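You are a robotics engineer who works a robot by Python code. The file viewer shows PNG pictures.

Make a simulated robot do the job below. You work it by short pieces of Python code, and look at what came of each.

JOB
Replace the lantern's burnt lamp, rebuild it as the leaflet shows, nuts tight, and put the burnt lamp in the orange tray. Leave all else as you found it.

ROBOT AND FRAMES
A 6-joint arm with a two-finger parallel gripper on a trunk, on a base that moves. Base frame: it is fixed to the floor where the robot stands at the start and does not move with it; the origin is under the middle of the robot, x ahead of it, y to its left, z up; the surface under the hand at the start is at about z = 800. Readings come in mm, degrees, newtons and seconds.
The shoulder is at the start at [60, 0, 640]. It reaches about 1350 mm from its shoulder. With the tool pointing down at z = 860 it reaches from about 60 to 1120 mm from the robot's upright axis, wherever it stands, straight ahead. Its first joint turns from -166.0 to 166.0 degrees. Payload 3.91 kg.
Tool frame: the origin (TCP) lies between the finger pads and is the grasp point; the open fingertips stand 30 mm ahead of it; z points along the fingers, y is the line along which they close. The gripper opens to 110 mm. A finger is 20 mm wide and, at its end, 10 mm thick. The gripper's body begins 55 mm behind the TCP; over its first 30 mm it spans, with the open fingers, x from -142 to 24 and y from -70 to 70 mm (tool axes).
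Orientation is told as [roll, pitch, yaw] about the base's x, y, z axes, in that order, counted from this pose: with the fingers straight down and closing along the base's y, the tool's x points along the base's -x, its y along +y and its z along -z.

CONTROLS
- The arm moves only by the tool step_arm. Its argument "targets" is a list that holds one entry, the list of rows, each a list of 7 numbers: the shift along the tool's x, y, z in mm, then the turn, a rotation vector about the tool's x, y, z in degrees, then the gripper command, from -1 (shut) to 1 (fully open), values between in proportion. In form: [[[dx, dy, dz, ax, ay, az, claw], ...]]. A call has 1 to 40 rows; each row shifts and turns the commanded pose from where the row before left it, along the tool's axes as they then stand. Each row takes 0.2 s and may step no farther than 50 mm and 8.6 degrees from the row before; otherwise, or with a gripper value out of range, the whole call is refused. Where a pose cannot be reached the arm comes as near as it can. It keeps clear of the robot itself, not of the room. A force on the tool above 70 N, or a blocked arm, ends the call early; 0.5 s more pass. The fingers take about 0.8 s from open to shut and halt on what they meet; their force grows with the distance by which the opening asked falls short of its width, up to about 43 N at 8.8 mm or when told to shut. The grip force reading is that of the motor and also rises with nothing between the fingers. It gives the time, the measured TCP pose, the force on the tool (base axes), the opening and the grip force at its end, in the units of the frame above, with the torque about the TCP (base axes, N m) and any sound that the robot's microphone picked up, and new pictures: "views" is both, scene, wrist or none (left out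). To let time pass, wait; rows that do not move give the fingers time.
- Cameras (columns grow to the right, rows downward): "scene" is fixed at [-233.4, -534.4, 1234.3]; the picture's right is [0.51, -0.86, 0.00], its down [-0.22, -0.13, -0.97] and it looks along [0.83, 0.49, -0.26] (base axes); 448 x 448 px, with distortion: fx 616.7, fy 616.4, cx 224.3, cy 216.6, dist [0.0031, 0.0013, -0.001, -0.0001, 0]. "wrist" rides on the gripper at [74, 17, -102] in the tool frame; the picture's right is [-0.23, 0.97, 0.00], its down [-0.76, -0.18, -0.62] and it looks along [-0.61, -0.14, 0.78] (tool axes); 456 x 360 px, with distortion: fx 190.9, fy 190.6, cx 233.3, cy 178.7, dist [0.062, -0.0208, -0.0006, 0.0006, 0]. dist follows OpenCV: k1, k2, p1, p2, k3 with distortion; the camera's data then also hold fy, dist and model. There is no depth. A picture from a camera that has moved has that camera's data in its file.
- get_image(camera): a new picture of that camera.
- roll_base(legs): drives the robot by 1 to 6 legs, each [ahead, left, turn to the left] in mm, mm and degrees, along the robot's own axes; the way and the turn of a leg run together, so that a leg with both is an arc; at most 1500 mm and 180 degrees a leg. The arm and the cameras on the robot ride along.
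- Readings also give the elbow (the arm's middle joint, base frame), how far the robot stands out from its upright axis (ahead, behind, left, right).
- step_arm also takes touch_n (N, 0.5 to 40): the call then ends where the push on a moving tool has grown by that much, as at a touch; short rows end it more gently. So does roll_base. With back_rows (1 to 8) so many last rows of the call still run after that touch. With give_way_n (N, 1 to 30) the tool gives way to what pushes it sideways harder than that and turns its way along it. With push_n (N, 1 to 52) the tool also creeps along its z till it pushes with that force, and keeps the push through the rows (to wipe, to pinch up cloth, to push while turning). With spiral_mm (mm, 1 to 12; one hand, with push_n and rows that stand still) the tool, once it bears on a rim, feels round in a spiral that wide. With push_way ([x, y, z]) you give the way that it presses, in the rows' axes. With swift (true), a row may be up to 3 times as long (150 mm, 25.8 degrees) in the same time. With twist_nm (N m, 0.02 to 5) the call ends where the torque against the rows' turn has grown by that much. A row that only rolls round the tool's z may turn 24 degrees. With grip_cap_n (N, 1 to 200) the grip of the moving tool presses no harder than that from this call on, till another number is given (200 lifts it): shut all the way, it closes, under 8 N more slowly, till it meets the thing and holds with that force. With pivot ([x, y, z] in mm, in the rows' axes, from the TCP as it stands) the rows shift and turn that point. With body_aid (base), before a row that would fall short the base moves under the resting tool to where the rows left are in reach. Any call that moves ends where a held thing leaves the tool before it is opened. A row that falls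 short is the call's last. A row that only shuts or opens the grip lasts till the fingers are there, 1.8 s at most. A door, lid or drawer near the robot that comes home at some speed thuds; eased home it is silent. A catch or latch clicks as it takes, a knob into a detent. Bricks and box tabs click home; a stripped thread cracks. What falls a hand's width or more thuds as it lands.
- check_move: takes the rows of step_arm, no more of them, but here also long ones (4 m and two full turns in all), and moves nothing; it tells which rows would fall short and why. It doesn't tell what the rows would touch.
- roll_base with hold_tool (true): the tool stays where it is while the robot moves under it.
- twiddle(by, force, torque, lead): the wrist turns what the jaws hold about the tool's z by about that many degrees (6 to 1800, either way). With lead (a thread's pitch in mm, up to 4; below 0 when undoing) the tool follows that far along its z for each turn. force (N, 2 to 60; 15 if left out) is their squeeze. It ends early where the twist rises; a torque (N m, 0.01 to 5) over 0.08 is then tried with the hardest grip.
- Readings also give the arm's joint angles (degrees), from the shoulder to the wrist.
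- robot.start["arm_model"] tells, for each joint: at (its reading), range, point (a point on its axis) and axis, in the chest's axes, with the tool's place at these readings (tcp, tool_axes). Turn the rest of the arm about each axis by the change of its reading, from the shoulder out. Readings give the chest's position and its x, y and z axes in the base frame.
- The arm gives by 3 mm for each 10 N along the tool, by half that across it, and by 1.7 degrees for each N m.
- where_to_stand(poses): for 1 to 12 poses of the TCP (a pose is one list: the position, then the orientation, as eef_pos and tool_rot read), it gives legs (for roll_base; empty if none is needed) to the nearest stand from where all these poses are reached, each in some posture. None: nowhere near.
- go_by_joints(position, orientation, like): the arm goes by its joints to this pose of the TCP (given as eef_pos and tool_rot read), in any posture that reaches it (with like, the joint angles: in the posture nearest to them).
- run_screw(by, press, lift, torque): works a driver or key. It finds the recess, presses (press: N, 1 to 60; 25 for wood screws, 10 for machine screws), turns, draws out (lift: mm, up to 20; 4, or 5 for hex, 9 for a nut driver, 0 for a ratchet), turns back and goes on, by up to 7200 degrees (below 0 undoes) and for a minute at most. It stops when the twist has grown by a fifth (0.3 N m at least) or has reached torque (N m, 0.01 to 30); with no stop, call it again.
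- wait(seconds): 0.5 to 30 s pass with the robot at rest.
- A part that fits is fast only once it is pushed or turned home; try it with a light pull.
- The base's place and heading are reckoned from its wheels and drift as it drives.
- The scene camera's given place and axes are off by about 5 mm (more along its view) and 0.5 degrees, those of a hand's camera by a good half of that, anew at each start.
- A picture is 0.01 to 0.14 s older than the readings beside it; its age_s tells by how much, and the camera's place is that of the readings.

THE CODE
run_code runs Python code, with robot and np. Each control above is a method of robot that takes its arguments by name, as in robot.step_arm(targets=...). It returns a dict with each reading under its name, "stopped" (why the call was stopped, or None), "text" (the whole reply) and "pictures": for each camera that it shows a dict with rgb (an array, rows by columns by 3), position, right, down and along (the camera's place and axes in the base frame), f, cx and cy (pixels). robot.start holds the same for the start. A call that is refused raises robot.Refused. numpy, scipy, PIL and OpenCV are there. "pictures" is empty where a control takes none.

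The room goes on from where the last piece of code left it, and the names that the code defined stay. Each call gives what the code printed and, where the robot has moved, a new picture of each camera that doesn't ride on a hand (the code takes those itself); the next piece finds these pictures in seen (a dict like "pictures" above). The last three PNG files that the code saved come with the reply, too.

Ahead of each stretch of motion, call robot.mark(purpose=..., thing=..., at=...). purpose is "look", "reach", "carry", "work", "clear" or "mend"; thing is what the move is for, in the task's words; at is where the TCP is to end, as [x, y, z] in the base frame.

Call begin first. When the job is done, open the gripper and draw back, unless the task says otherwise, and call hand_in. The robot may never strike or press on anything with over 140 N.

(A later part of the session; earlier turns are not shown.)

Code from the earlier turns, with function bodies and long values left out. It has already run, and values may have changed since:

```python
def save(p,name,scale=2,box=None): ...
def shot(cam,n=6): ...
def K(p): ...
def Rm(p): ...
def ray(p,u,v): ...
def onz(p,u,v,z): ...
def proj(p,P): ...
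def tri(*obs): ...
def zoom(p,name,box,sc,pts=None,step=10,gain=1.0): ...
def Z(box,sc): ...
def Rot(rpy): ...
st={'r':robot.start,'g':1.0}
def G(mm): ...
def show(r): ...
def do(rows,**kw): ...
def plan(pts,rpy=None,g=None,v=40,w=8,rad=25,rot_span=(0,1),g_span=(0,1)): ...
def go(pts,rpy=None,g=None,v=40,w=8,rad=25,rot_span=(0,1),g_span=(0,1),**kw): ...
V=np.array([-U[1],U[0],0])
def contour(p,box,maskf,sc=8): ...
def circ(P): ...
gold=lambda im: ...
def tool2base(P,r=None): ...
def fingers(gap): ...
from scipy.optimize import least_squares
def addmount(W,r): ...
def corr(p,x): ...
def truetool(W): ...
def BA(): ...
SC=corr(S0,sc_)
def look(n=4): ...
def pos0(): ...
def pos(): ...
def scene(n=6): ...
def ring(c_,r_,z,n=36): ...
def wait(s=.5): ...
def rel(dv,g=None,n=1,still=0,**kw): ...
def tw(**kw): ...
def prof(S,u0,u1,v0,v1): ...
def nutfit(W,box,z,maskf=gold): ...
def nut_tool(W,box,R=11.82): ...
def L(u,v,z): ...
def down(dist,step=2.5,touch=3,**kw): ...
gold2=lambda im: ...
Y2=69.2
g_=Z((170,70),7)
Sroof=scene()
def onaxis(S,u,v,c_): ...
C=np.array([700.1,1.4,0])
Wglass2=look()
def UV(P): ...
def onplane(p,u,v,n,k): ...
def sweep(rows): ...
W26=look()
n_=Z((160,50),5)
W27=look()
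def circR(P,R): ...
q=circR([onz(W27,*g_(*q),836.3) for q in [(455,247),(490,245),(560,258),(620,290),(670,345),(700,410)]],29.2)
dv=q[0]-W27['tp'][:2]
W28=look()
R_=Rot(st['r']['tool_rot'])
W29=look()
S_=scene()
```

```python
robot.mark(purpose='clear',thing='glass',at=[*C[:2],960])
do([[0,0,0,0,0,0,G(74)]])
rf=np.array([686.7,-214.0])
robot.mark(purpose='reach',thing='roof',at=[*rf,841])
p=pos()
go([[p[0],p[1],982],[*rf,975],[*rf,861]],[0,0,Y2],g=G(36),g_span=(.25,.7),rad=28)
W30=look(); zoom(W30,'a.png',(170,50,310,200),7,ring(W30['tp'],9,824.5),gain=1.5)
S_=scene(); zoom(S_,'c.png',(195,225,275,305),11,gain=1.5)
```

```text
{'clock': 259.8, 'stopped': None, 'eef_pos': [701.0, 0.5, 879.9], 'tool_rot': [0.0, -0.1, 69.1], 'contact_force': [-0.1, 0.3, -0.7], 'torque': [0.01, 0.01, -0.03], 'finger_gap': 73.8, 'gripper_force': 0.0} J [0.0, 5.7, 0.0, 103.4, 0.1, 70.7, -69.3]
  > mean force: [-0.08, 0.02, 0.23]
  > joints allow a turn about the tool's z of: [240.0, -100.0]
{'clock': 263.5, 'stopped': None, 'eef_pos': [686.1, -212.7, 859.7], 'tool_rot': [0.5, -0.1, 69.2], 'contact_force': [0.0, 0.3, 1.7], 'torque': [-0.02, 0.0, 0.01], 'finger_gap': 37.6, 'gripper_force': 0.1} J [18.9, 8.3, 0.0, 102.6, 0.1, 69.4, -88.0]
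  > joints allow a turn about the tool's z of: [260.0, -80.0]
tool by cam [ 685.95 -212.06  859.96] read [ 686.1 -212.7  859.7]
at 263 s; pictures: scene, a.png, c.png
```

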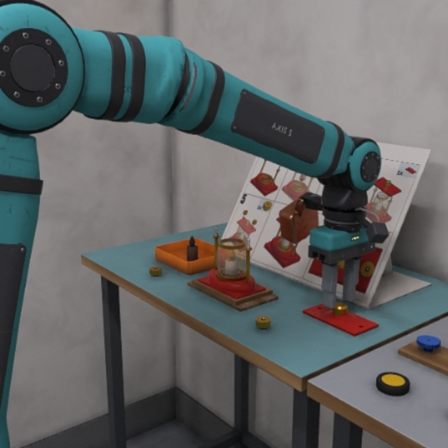

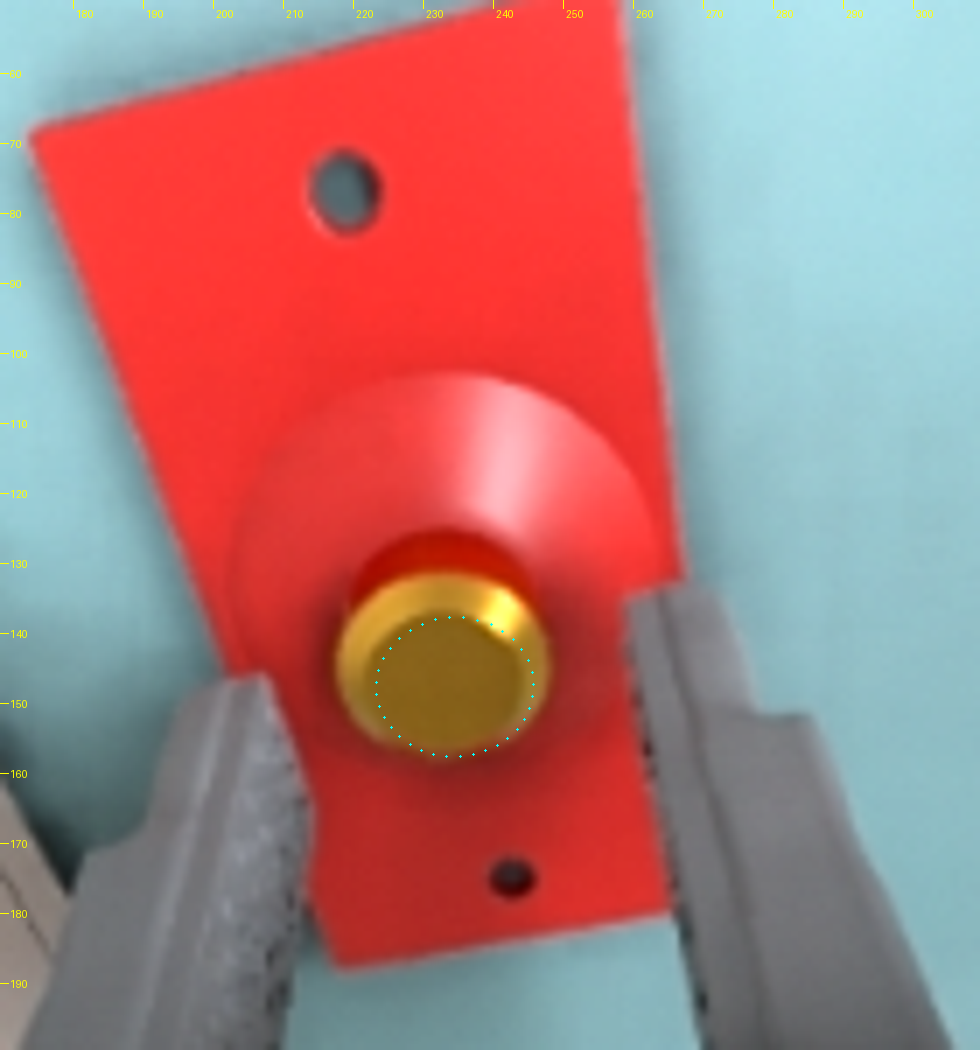

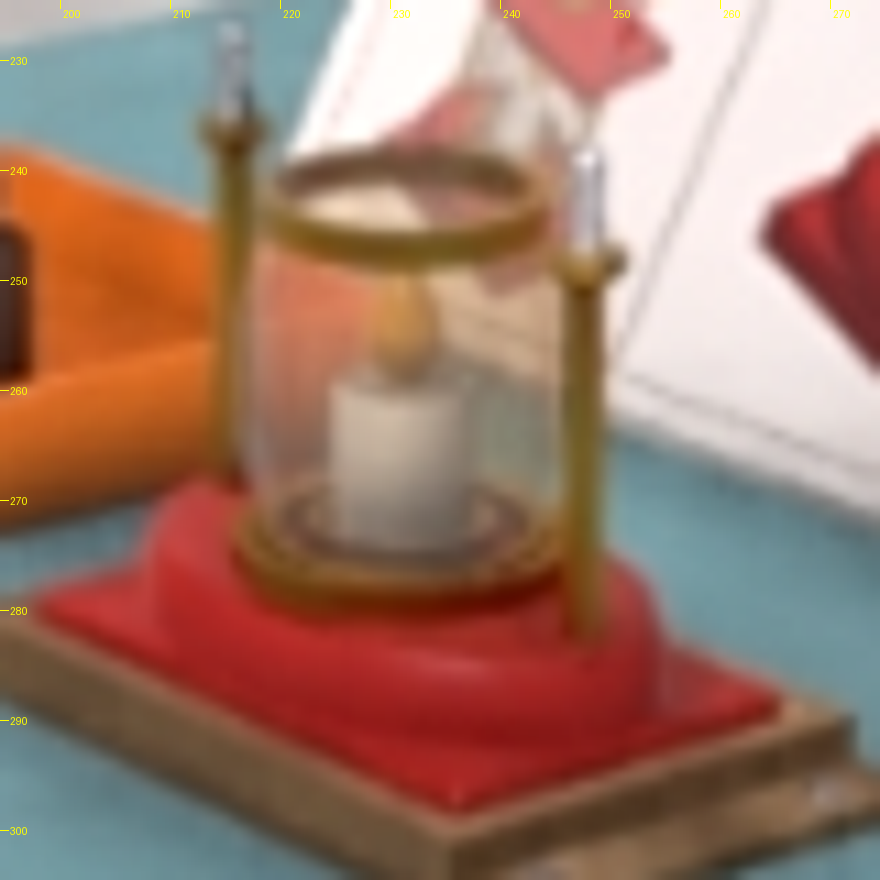

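```python
o_=Z((170,50),7)
k1=onz(W30,*o_(443,682),824.8); h1=onz(W30,*o_(343,196),803);h2=onz(W30,*o_(513,878),803); print(k1,(h1+h2)/2,np.degrees(np.arctan2(*(h2-h1)[1::-1])),np.linalg.norm(h2-h1))
go([[*k1[:2],851],[*k1[:2],841.5]],[0.2,0,Y2],v=8,rad=4)
W31=look(); zoom(W31,'b.png',(170,70,310,220),5,ring(W31['tp'],9,824.8),gain=1.5)
off=np.linalg.norm((W31['tp'][:2]+pos0()[:2])/2-k1[:2]); print(off)
if off<2.2:
    do([[0,0,0,0,0,0,-1]],grip_cap_n=30)
    W32=look(); zoom(W32,'a.png',(150,0,320,220),5,gain=1.5)
```

```text
[ 686.46 -213.81  824.8 ] [ 686.48 -213.79  803.  ] 68.94809724811985 91.97719467585586
{'clock': 264.7, 'stopped': None, 'eef_pos': [685.8, -215.3, 841.9], 'tool_rot': [-0.2, -0.2, 69.1], 'contact_force': [0.3, -0.4, -0.9], 'torque': [0.03, 0.01, 0.0], 'finger_gap': 37.6, 'gripper_force': 0.1} J [19.0, 8.7, 0.0, 104.0, 0.2, 67.0, -88.2]
  > joints allow a turn about the tool's z of: [260.0, -80.0]
tool by cam [ 687.35 -212.97  843.68] read [ 685.8 -215.3  841.9]
0.3467422656884214
{'clock': 265.4, 'stopped': None, 'eef_pos': [688.1, -214.6, 842.1], 'tool_rot': [0.0, -0.2, 69.0], 'contact_force': [0.2, -0.2, -0.1], 'torque': [0.01, 0.02, 0.01], 'finger_gap': 22.9, 'gripper_force': 24.8} J [19.0, 8.8, 0.0, 103.8, 0.3, 67.2, -88.2]
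  > mean force: [0.09, -0.37, -0.12]
  > joints allow a turn about the tool's z of: [260.0, -80.0]
tool by cam [ 687.11 -214.71  842.9 ] read [ 688.1 -214.6  842.1]
at 265 s; pictures: scene, b.png, a.png
```

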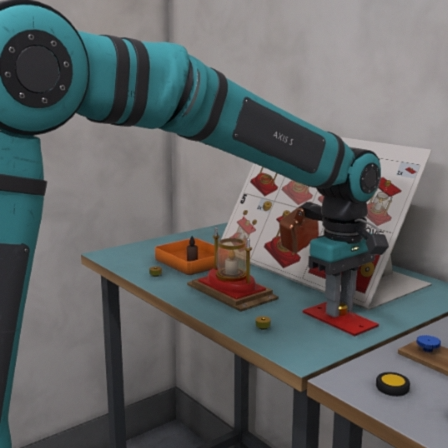

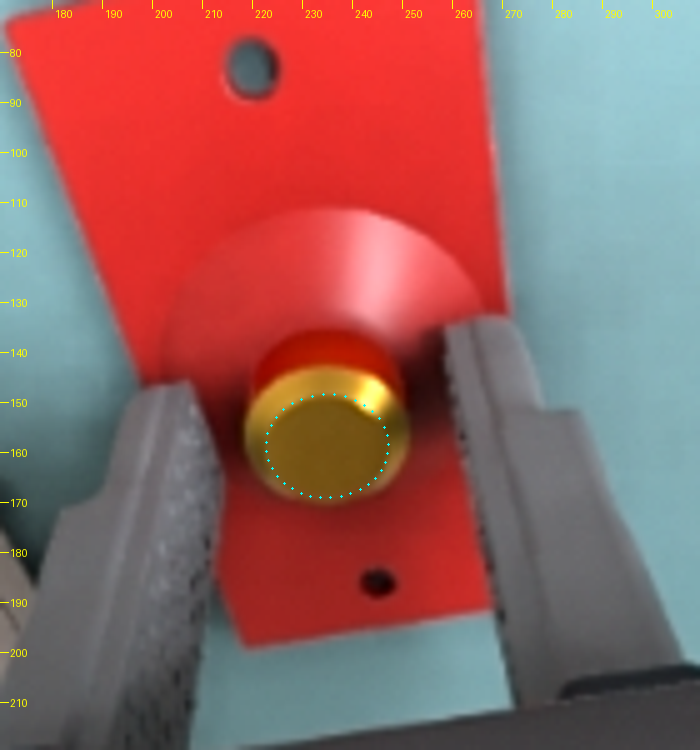

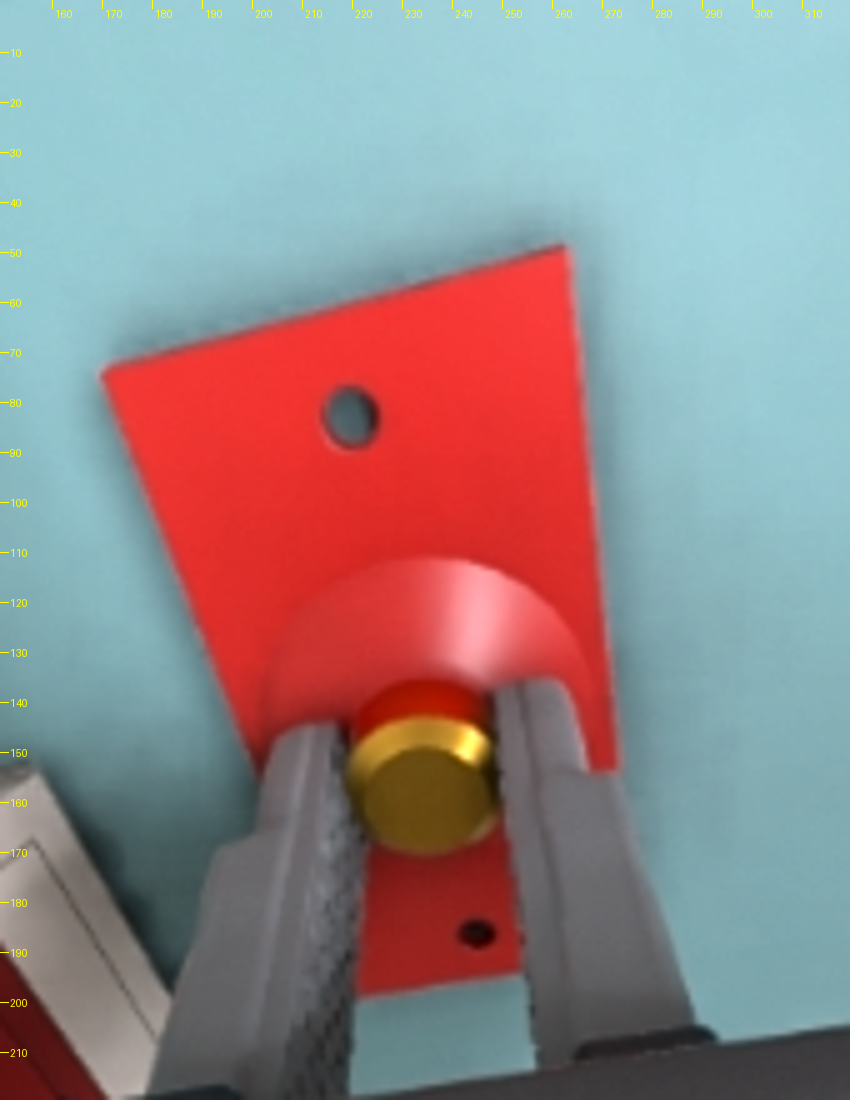

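```python
robot.mark(purpose='carry',thing='roof',at=[*C[:2],941])
p=pos()
rows=plan([[p[0],p[1],992],[700.3,0.3,992],[700.3,0.3,972]],[0.1,-0.1,69.3],rad=25,v=35)
rows+=[[0,0,4,0,0,0,-1],[0,0,3,0,0,0,-1],[0,0,1.5,0,0,0,-1]]
do(rows)
def rods(W,z=916.5,r_=2.2):
    ax=W['tR'][:,0]; return np.r_[ring(W['tp']+45.8*ax,r_,z,12),ring(W['tp']-45.8*ax,r_,z,12)]
W33=look(6); zoom(W33,'a.png',(150,0,320,220),5,gain=1.5); zoom(W33,'b.png',(200,63,240,103),20,rods(W33),gain=2)
S33=scene(); zoom(S33,'c.png',(190,205,275,275),11,gain=1.5)
```

```text
{'clock': 269.6, 'stopped': None, 'eef_pos': [698.8, 1.3, 962.0], 'tool_rot': [0.2, 0.0, 69.5], 'contact_force': [0.5, -0.4, 0.2], 'torque': [-0.01, -0.01, 0.0], 'finger_gap': 22.8, 'gripper_force': 25.5} J [-0.2, 4.2, 0.0, 96.7, 0.0, 79.1, -69.4]
  > joints allow a turn about the tool's z of: [240.0, -100.0]
tool by cam [698.79   1.68 962.7 ] read [698.8   1.3 962. ]
at 270 s; pictures: scene, a.png, b.png, c.png
```

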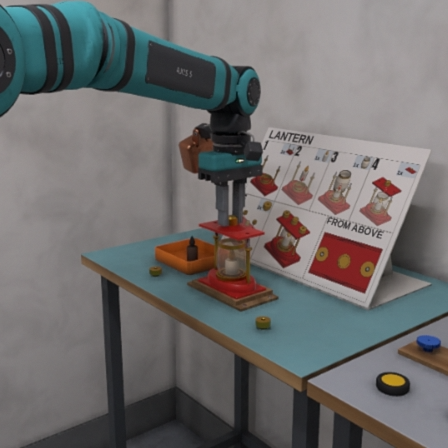

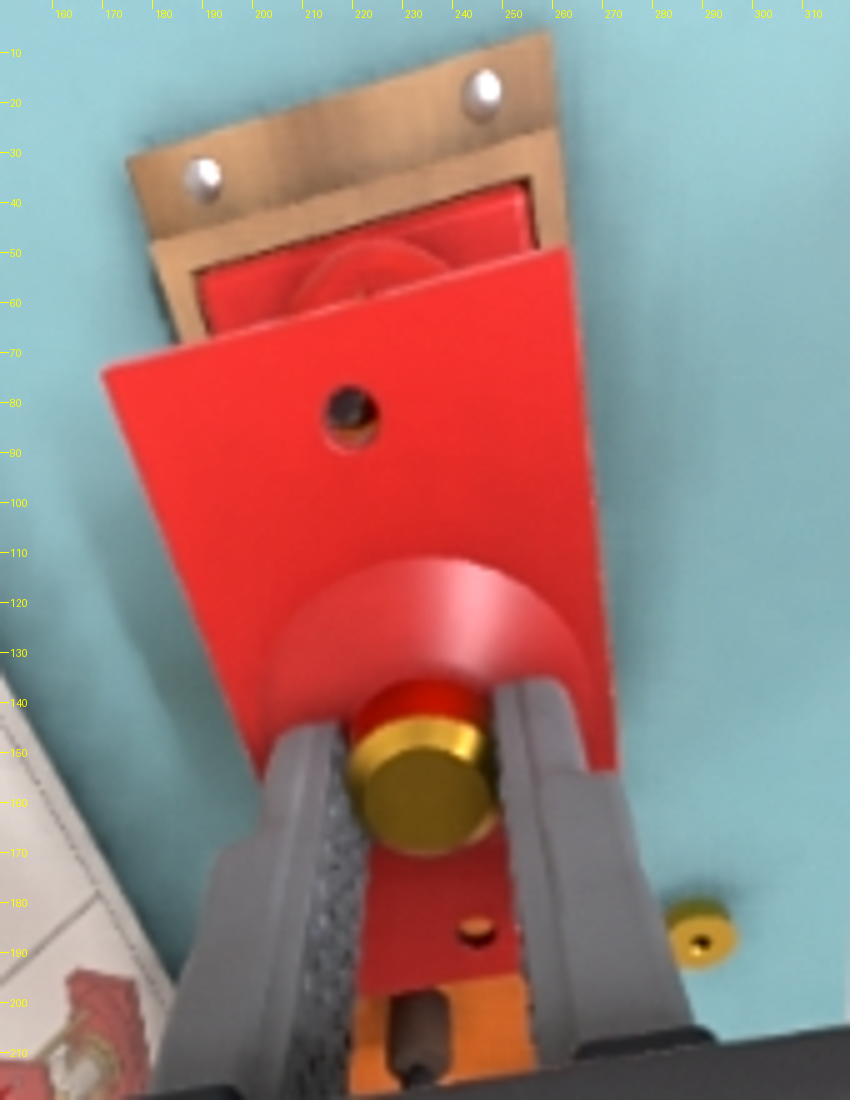

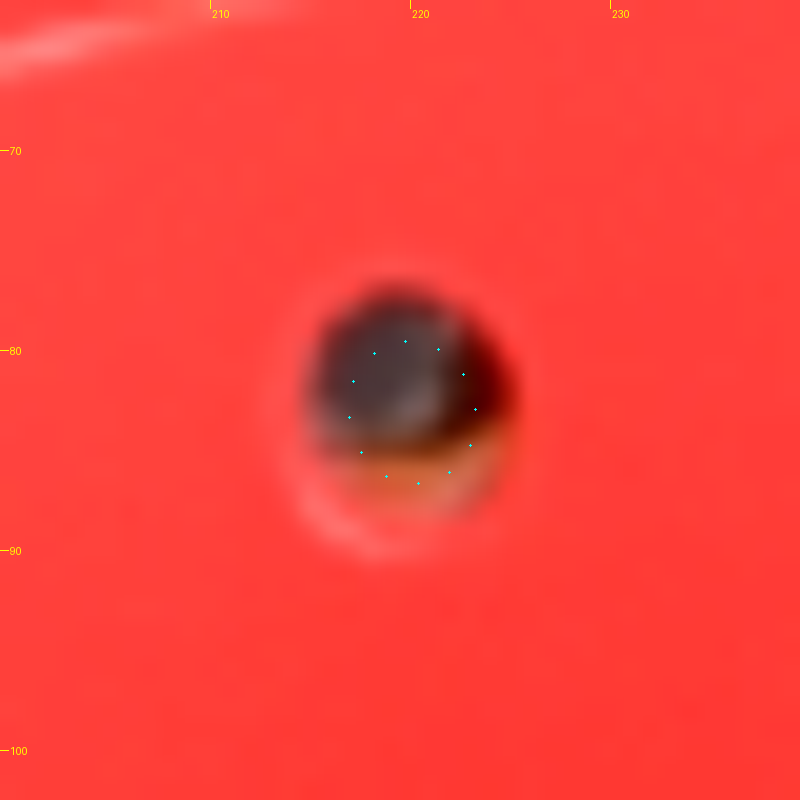

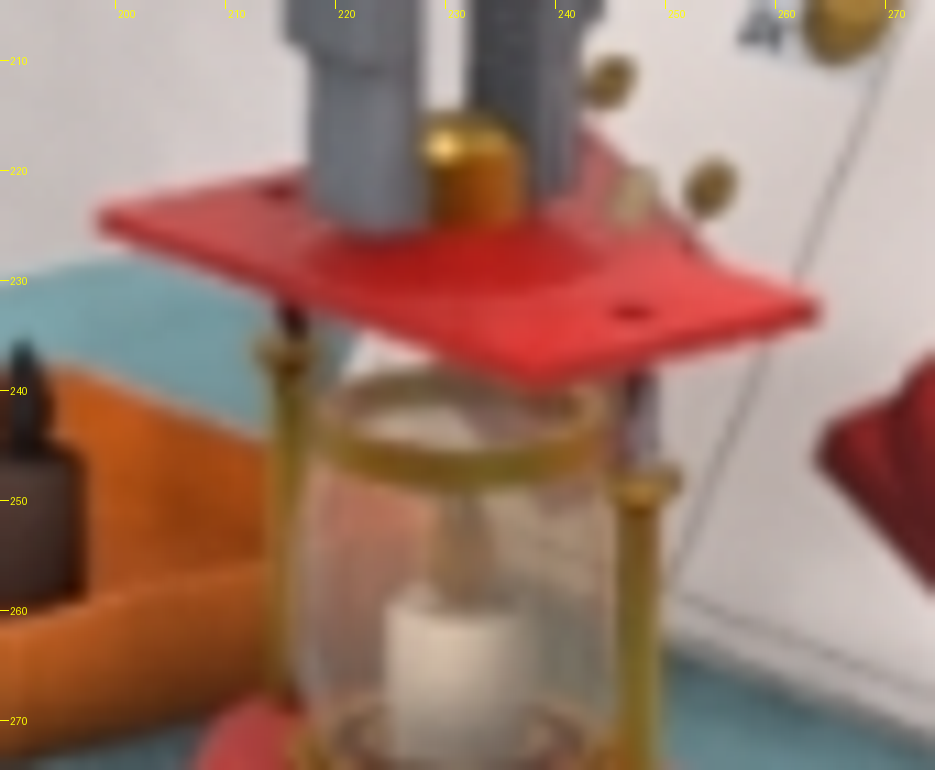

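```python
hole=onz(W33,219.8,83.3,W33['tp'][2]-38.5); rod=onz(W33,218.4,81.1,916.5); dv=(rod-hole)[:2]; print(hole,rod,dv,dv@SC['right'][:2])
rel([dv[0],dv[1],-1],n=1,still=2)
W34=look(6); zoom(W34,'b.png',(200,63,240,103),20,ring(onz(W34,219.8,83.3,W34['tp'][2]-38.5),2.2,916.5,12),gain=2)
S34=scene(); zoom(S34,'c.png',(190,205,275,275),11,gain=1.5)
```

```text
[681.71 -42.42 924.2 ] [683.07 -42.93 916.5 ] [ 1.36 -0.51] 1.131090998589673
{'clock': 270.3, 'stopped': None, 'eef_pos': [700.8, 0.7, 960.6], 'tool_rot': [0.2, 0.0, 69.5], 'contact_force': [-0.3, -0.5, -0.6], 'torque': [0.0, 0.01, -0.01], 'finger_gap': 22.8, 'gripper_force': 25.7} J [0.0, 4.4, 0.0, 96.6, 0.0, 79.0, -69.6]
  > mean force: [0.1, 0.07, -0.32]
  > joints allow a turn about the tool's z of: [240.0, -100.0]
tool by cam [700.69   0.65 961.26] read [700.8   0.7 960.6]
at 270 s; pictures: scene, b.png, c.png
```

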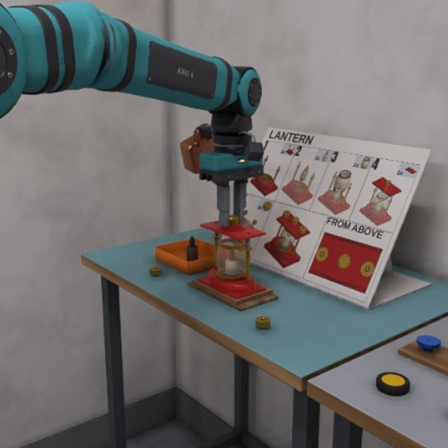

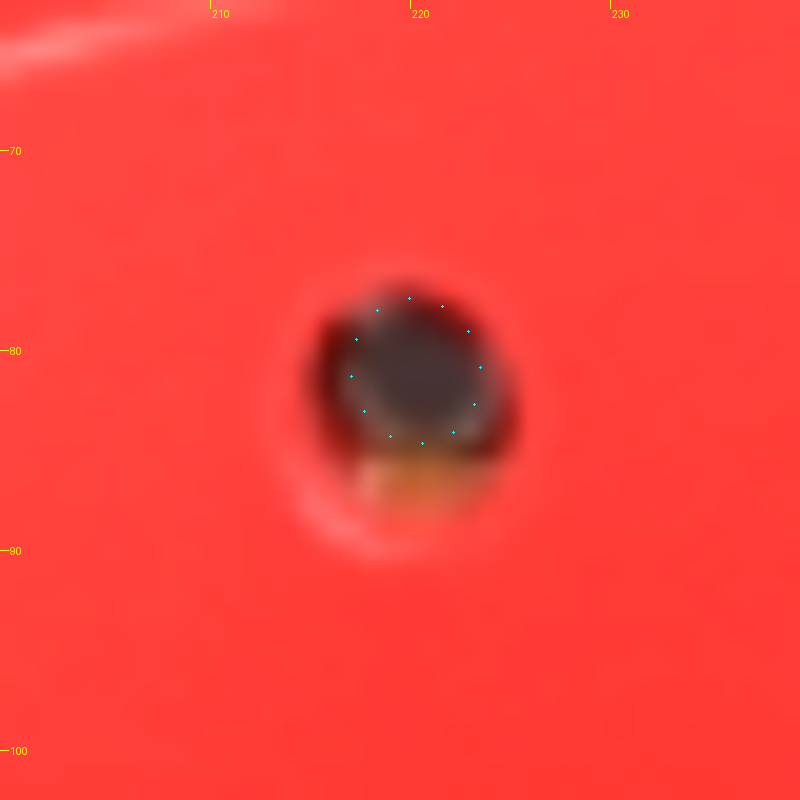

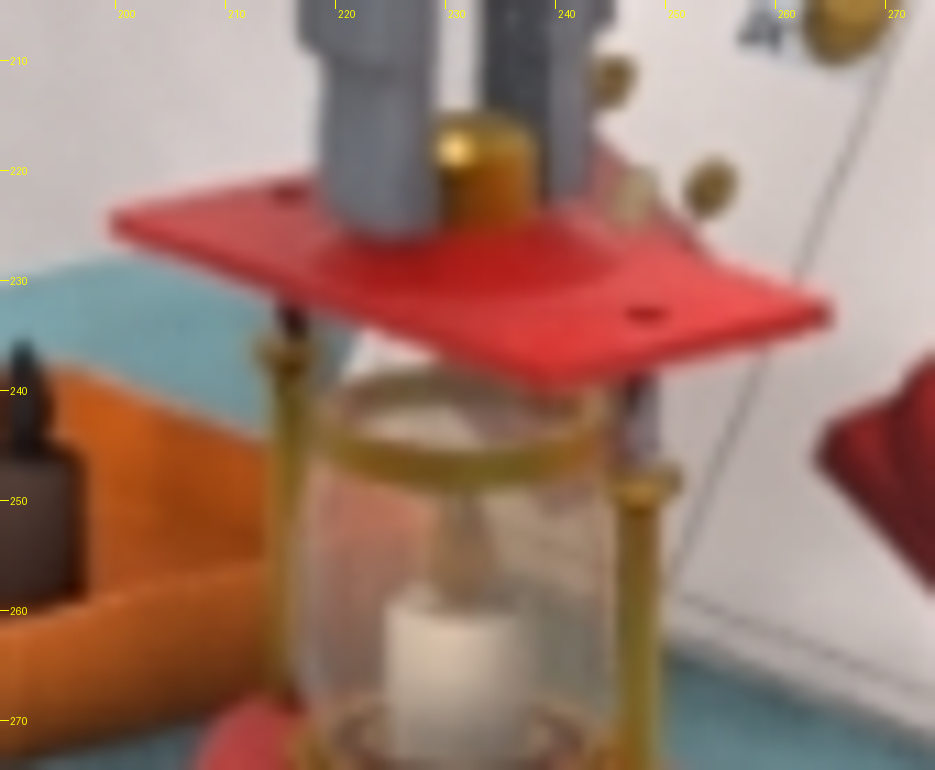

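```python
r=down(25,step=2.5,touch=4.5)
W35=look(6); zoom(W35,'a.png',(150,0,320,220),5,gain=1.5)
S35=scene(); zoom(S35,'c.png',(190,205,275,275),11,gain=1.5); zoom(Sroof,'b.png',(190,205,275,275),11,gain=1.5)
```

```text
{'clock': 272.9, 'stopped': "stopped in row 10: the force on the tool changed by as much as was asked; the commanded pose now lies on the row's line, as far along as the tool got", 'eef_pos': [700.8, -0.4, 941.1], 'tool_rot': [0.2, -0.1, 69.5], 'contact_force': [-0.1, 1.1, 1.7], 'torque': [0.04, -0.04, 0.02], 'finger_gap': 22.8, 'gripper_force': 25.9} J [0.1, 4.6, 0.0, 98.5, 0.2, 76.9, -69.7]
  > joints allow a turn about the tool's z of: [240.0, -100.0]
  > stopped in row 10: the force on the tool changed by as much as was asked; the commanded pose now lies on the row's line, as far along as the tool got
tool by cam [700.63   1.76 941.42] read [700.8  -0.4 941.1]
at 273 s; pictures: scene, a.png, c.png, b.png
```

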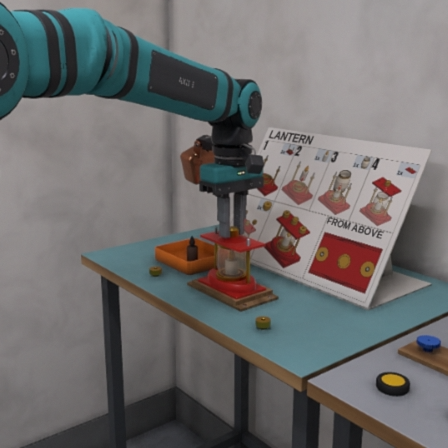

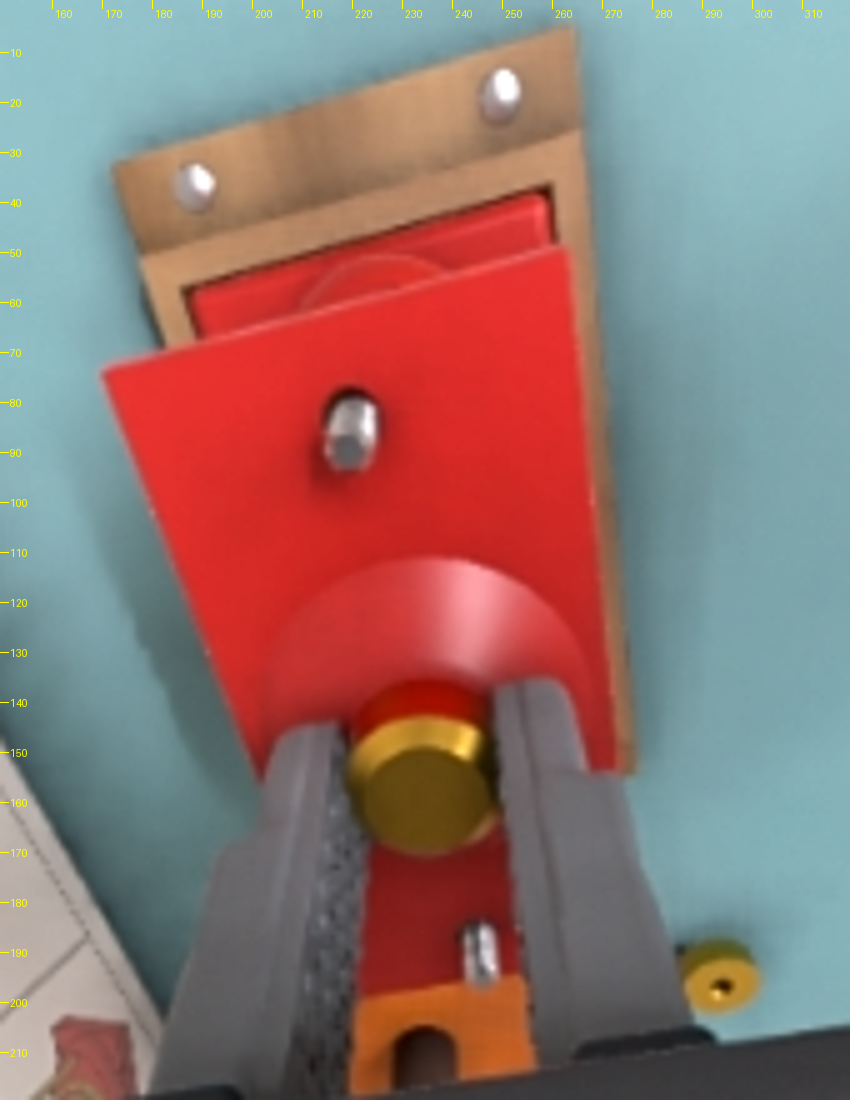

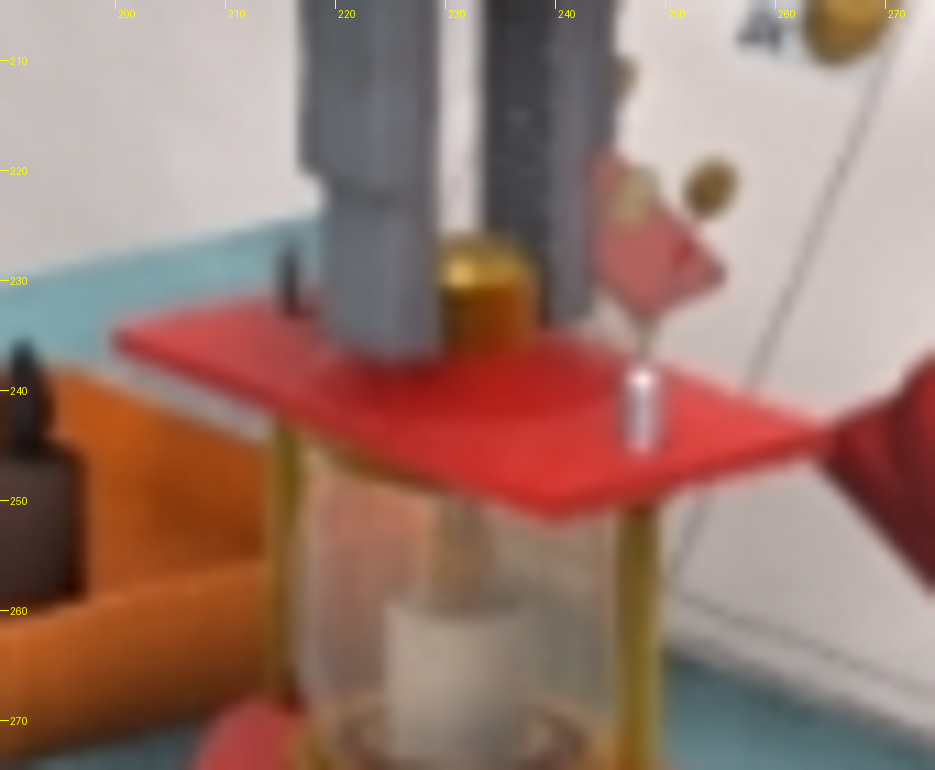

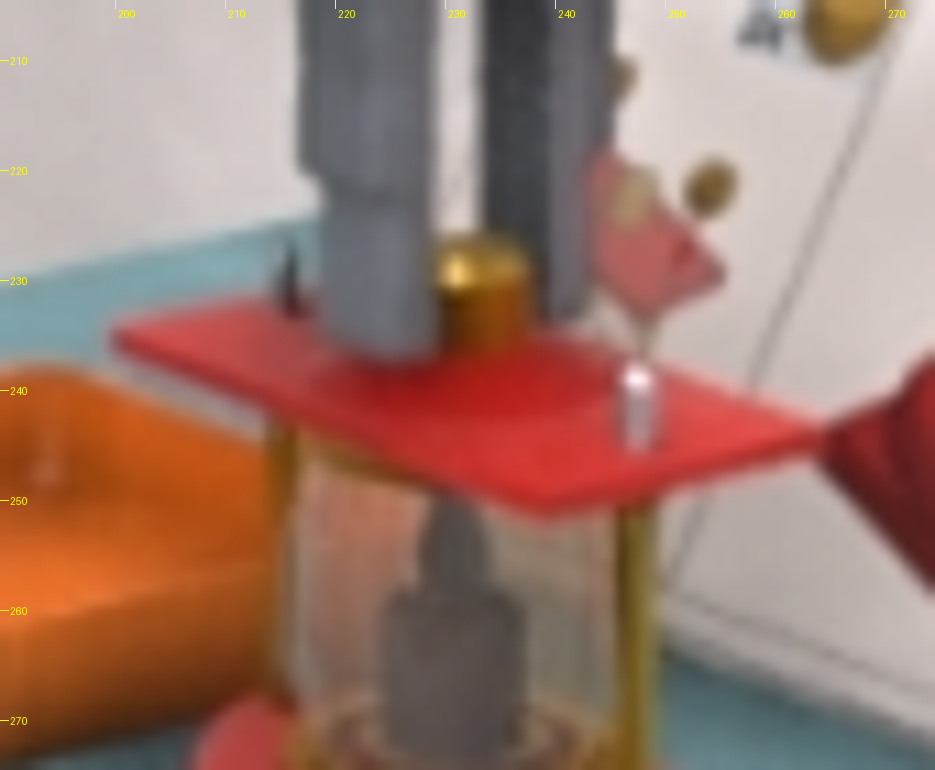

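```python
robot.mark(purpose='clear',thing='roof',at=[*C[:2],975])
do([[0,0,0,0,0,0,G(36)]])
W36=look(6)
print('rods',onz(W36,219.3,89.3,916.5),onz(W36,246,195.3,916.5)); zoom(W36,'b.png',(190,70,280,210),7,gain=1.5)
nl=np.array([697.6,174.0])
robot.mark(purpose='reach',thing='left nut',at=[*nl,838])
p=pos()
rows=plan([[p[0],p[1],992],[*nl,992],[*nl,862]],[0,0,Y2],rad=25,v=36)+[[0,0,4,0,0,0,st['g']],[0,0,2.5,0,0,0,st['g']],[0,0,1.5,0,0,0,st['g']]]
do(rows)
W37=look(); zoom(W37,'a.png',(190,110,280,190),10,ring(W37['tp'],12,816.3),gain=1.5)
```

```text
{'clock': 273.4, 'stopped': None, 'eef_pos': [700.4, -0.2, 940.8], 'tool_rot': [0.3, -0.1, 69.5], 'contact_force': [-0.3, -0.2, -0.1], 'torque': [0.0, 0.0, 0.01], 'finger_gap': 36.7, 'gripper_force': 0.0} J [0.0, 4.6, 0.0, 98.5, 0.2, 76.9, -69.7]
  > mean force: [-0.35, 0.29, 0.38]
  > joints allow a turn about the tool's z of: [240.0, -100.0]
tool by cam [700.23   1.97 941.1 ] read [700.4  -0.2 940.8]
rods [682.83 -41.61 916.5 ] [714.85  42.68 916.5 ]
{'clock': 276.7, 'stopped': None, 'eef_pos': [696.2, 171.0, 852.6], 'tool_rot': [-0.4, 0.3, 69.2], 'contact_force': [-0.2, 1.2, 1.0], 'torque': [0.0, -0.01, 0.0], 'finger_gap': 36.7, 'gripper_force': 0.1} J [-15.3, 8.1, 0.0, 103.6, -0.5, 67.9, -53.7]
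  > joints allow a turn about the tool's z of: [220.0, -110.0]
tool by cam [695.48 173.61 853.26] read [696.2 171.  852.6]
at 277 s; pictures: scene, b.png, a.png
```

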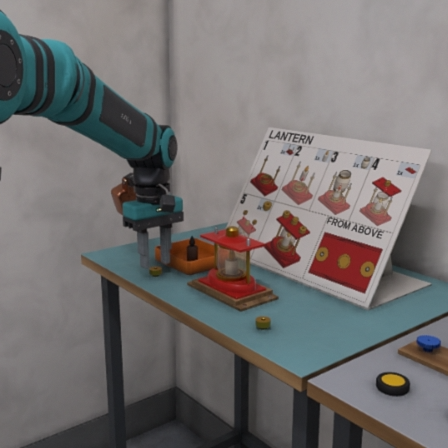

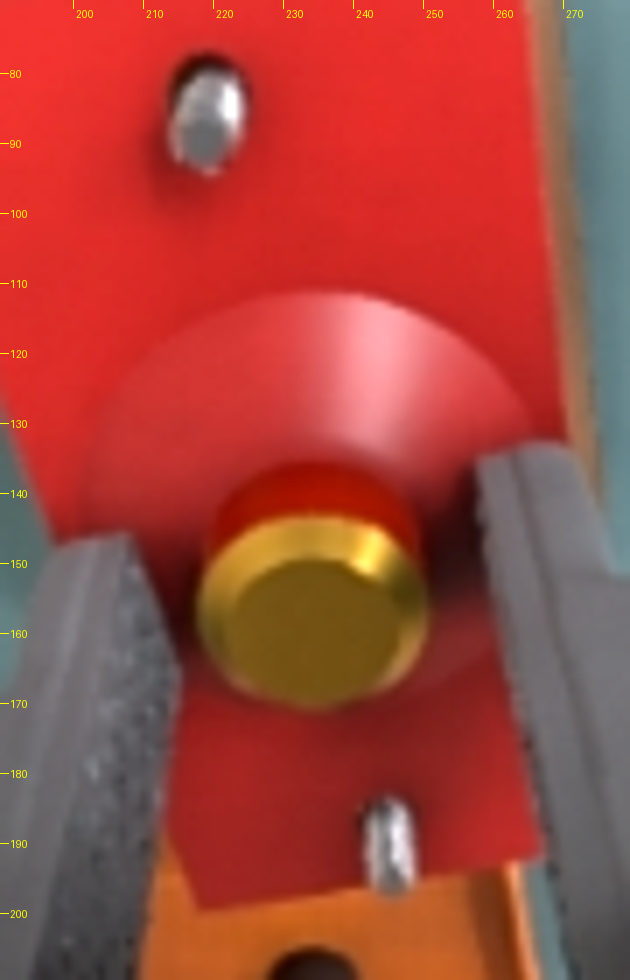

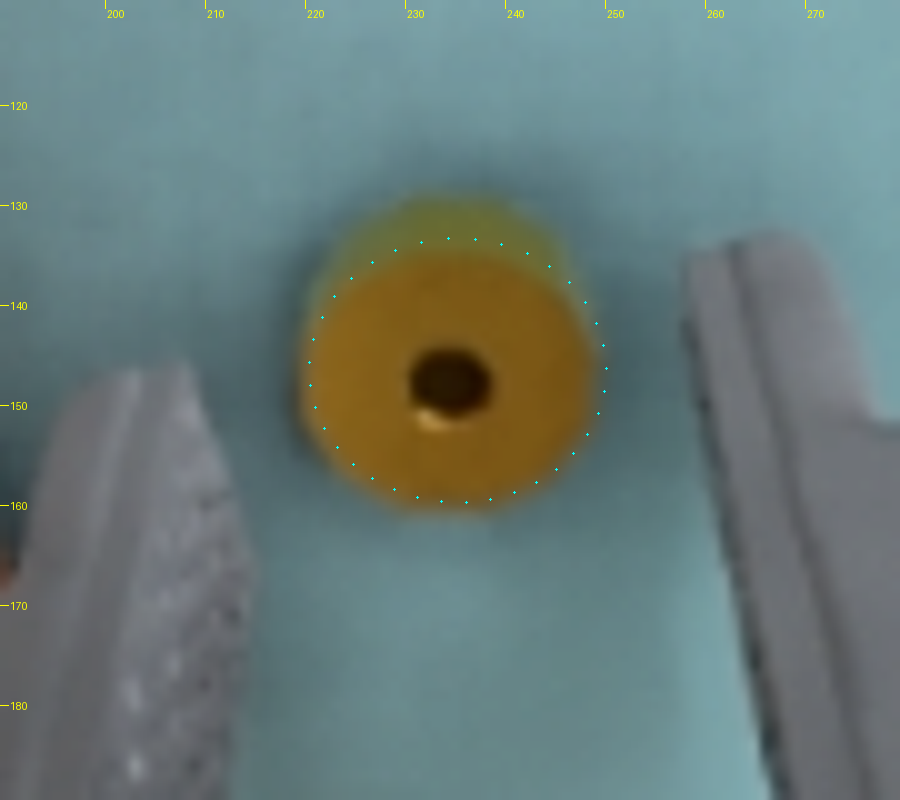

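```python
k1=onz(W37,234.4,148.1,816.5); print(k1)
go([[*k1[:2],846],[*k1[:2],838]],[-.1,0.1,Y2],v=7,rad=3)
W38=look(); zoom(W38,'a.png',(190,115,280,195),10,ring(W38['tp'],12,816.5),gain=1.5)
```

```text
[696.45 173.79 816.5 ]
{'clock': 277.9, 'stopped': None, 'eef_pos': [698.4, 172.0, 837.6], 'tool_rot': [-0.1, 0.0, 69.2], 'contact_force': [0.0, -0.5, -0.4], 'torque': [0.02, 0.01, 0.02], 'finger_gap': 36.7, 'gripper_force': 0.1} J [-15.2, 8.7, 0.0, 104.5, 0.0, 66.6, -54.0]
  > joints allow a turn about the tool's z of: [220.0, -110.0]
tool by cam [698.53 172.32 838.74] read [698.4 172.  837.6]
at 278 s; pictures: scene, a.png
```

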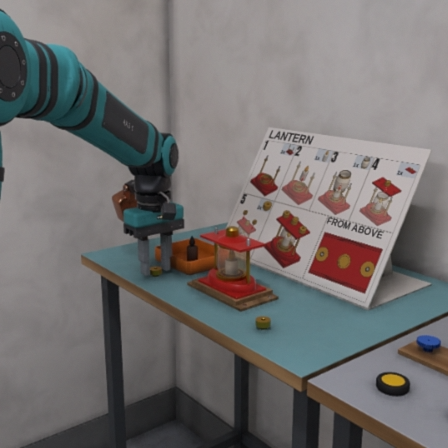

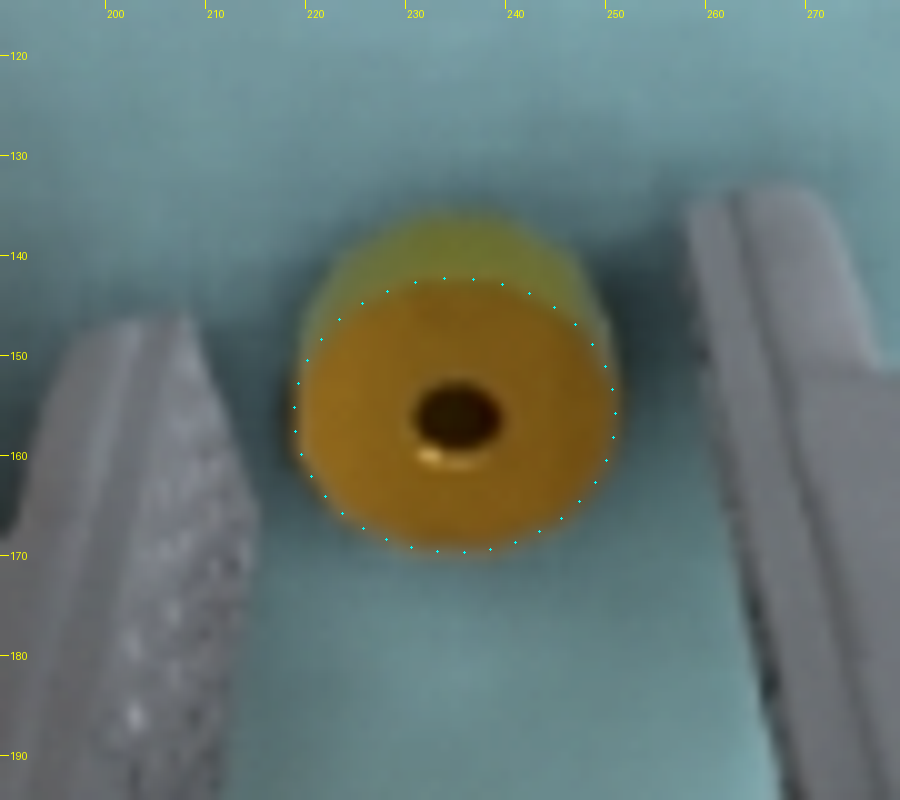

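```python
do([[0,0,0,0,0,0,-1]],grip_cap_n=20)
W39=look(); nut_z=(pos0()[2]+pos()[2])/2
RodL=np.array([716.0,43.3]);RodR=np.array([683.3,-42.0])
robot.mark(purpose='carry',thing='left nut',at=[*RodL,945])
p=pos()
rows=plan([[p[0],p[1],1003],[*RodL,1003],[*RodL,989]],[0,0,Y2],rad=25,v=34)+[[0,0,2,0,0,0,-1],[0,0,1,0,0,0,-1]]
do(rows)
W40=look(6); zoom(W40,'a.png',(170,10,300,190),6,np.r_[ring(W40['tp'],2.2,916.5,12)],gain=1.5); zoom(W40,'b.png',(205,115,265,175),15,np.r_[ring(W40['tp'],2.2,916.5,12),ring(W40['tp'],12,W40['tp'][2]-21.8)],gain=1.5)
```

```text
{'clock': 279.3, 'stopped': None, 'eef_pos': [698.3, 172.2, 837.6], 'tool_rot': [0.1, 0.1, 69.1], 'contact_force': [-0.1, 0.2, 1.2], 'torque': [-0.01, -0.02, 0.02], 'finger_gap': 23.5, 'gripper_force': 21.0} J [-15.2, 8.8, 0.0, 104.4, -0.1, 66.8, -53.9]
  > mean force: [0.0, 0.07, 0.41]
  > joints allow a turn about the tool's z of: [220.0, -110.0]
tool by cam [699.07 173.5  838.2 ] read [698.3 172.2 837.6]
{'clock': 282.2, 'stopped': None, 'eef_pos': [716.6, 41.7, 988.4], 'tool_rot': [0.1, 0.1, 69.1], 'contact_force': [0.5, 0.7, 0.0], 'torque': [0.0, -0.02, -0.02], 'finger_gap': 23.5, 'gripper_force': 21.1} J [-3.7, 5.8, 0.0, 92.2, -0.1, 82.0, -65.5]
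  > joints allow a turn about the tool's z of: [230.0, -100.0]
tool by cam [717.58  41.97 988.34] read [716.6  41.7 988.4]
at 282 s; pictures: scene, a.png, b.png
```

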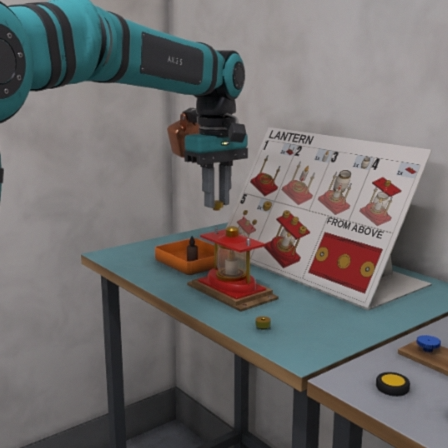

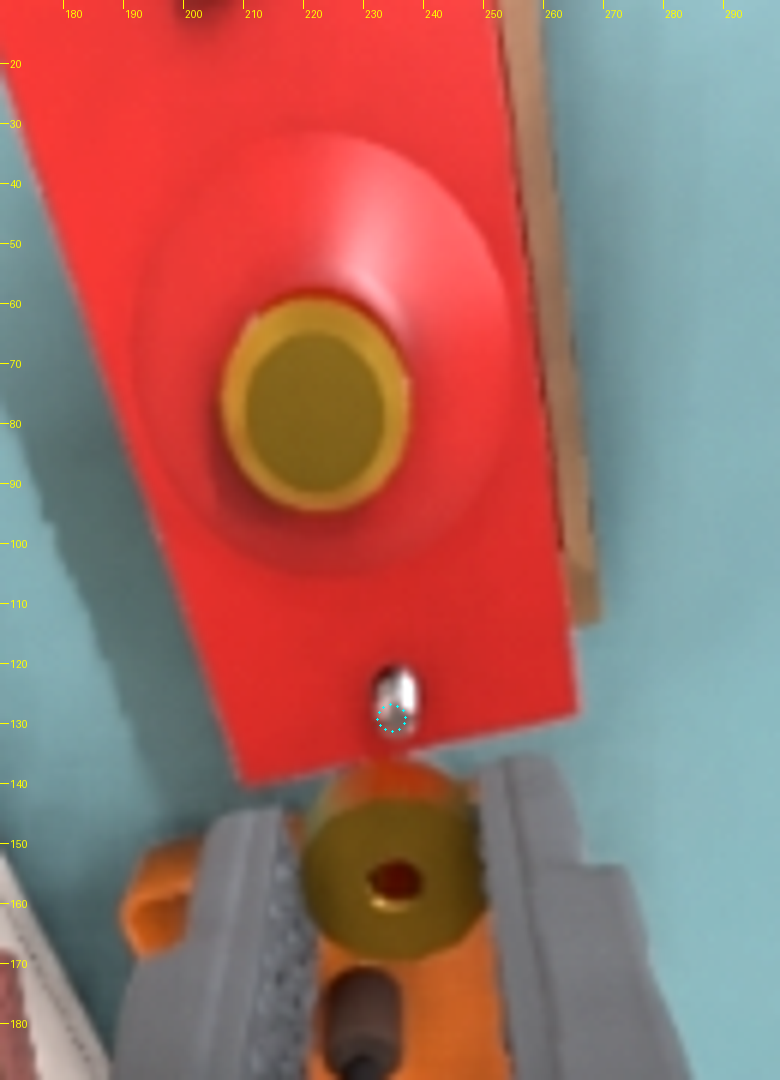

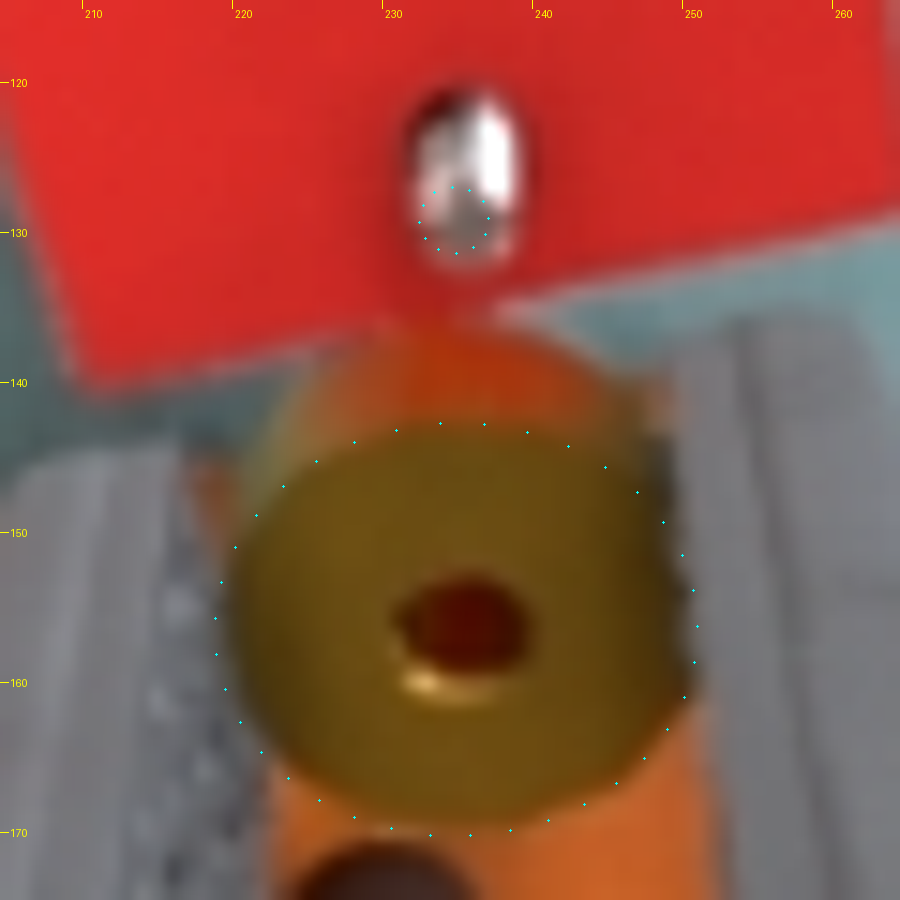

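```python
rodp=onz(W40,235.6,129.7,916.5); 
def knobfit(W,box):
    cc=contour(W,box,lambda im:(im[...,1]>.5*im[...,0])&(im[...,1]-im[...,2]>18)); return circ([onz(W,u,v,921) for u,v in cc[::5]])
kb=knobfit(W40,(200,52,245,100)); print(rodp,kb,rodp[:2]-kb[0],np.linalg.norm(rodp[:2]-kb[0]))
k2rod=rodp[:2]-kb[0]
dv=rodp-W40['tp']; print(dv)
R_=Rot(st['r']['tool_rot'])
do([[*(R_.T@[dv[0]*a_,dv[1]*a_,-z_]),0,0,0,-1] for a_,z_ in [(.3,5),(.4,9),(.3,8),(0,5),(0,2.5),(0,1)]])
W41=look(6); kb=knobfit(W41,(195,52,248,110)); rp=kb[0]+k2rod; print(kb,'rod-tool',rp-W41['tp'][:2])
zoom(W41,'a.png',(170,10,300,190),6,np.r_[ring(W41['tp'],2.2,916.5,12)],gain=1.5)
S41=scene(); zoom(S41,'c.png',(195,205,245,250),18,gain=1.7)
```

```text
[717.21  42.82 916.5 ] (array([701.48,  -0.05]), np.float64(12.06), np.float64(0.14)) [15.73 42.88] 45.671603238838145
[ -0.37   0.85 -71.84]
{'clock': 283.7, 'stopped': None, 'eef_pos': [714.1, 42.2, 956.4], 'tool_rot': [-0.2, -0.1, 69.2], 'contact_force': [0.2, -0.5, -0.4], 'torque': [-0.03, -0.02, 0.01], 'finger_gap': 23.5, 'gripper_force': 20.6} J [-3.8, 5.9, 0.0, 95.3, 0.1, 78.4, -65.4]
  > joints allow a turn about the tool's z of: [230.0, -100.0]
tool by cam [716.18  44.42 956.3 ] read [714.1  42.2 956.4]
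(array([700.43,  -0.22]), np.float64(12.0), np.float64(0.11)) rod-tool [-0.02 -1.76]
at 284 s; pictures: scene, a.png, c.png
```

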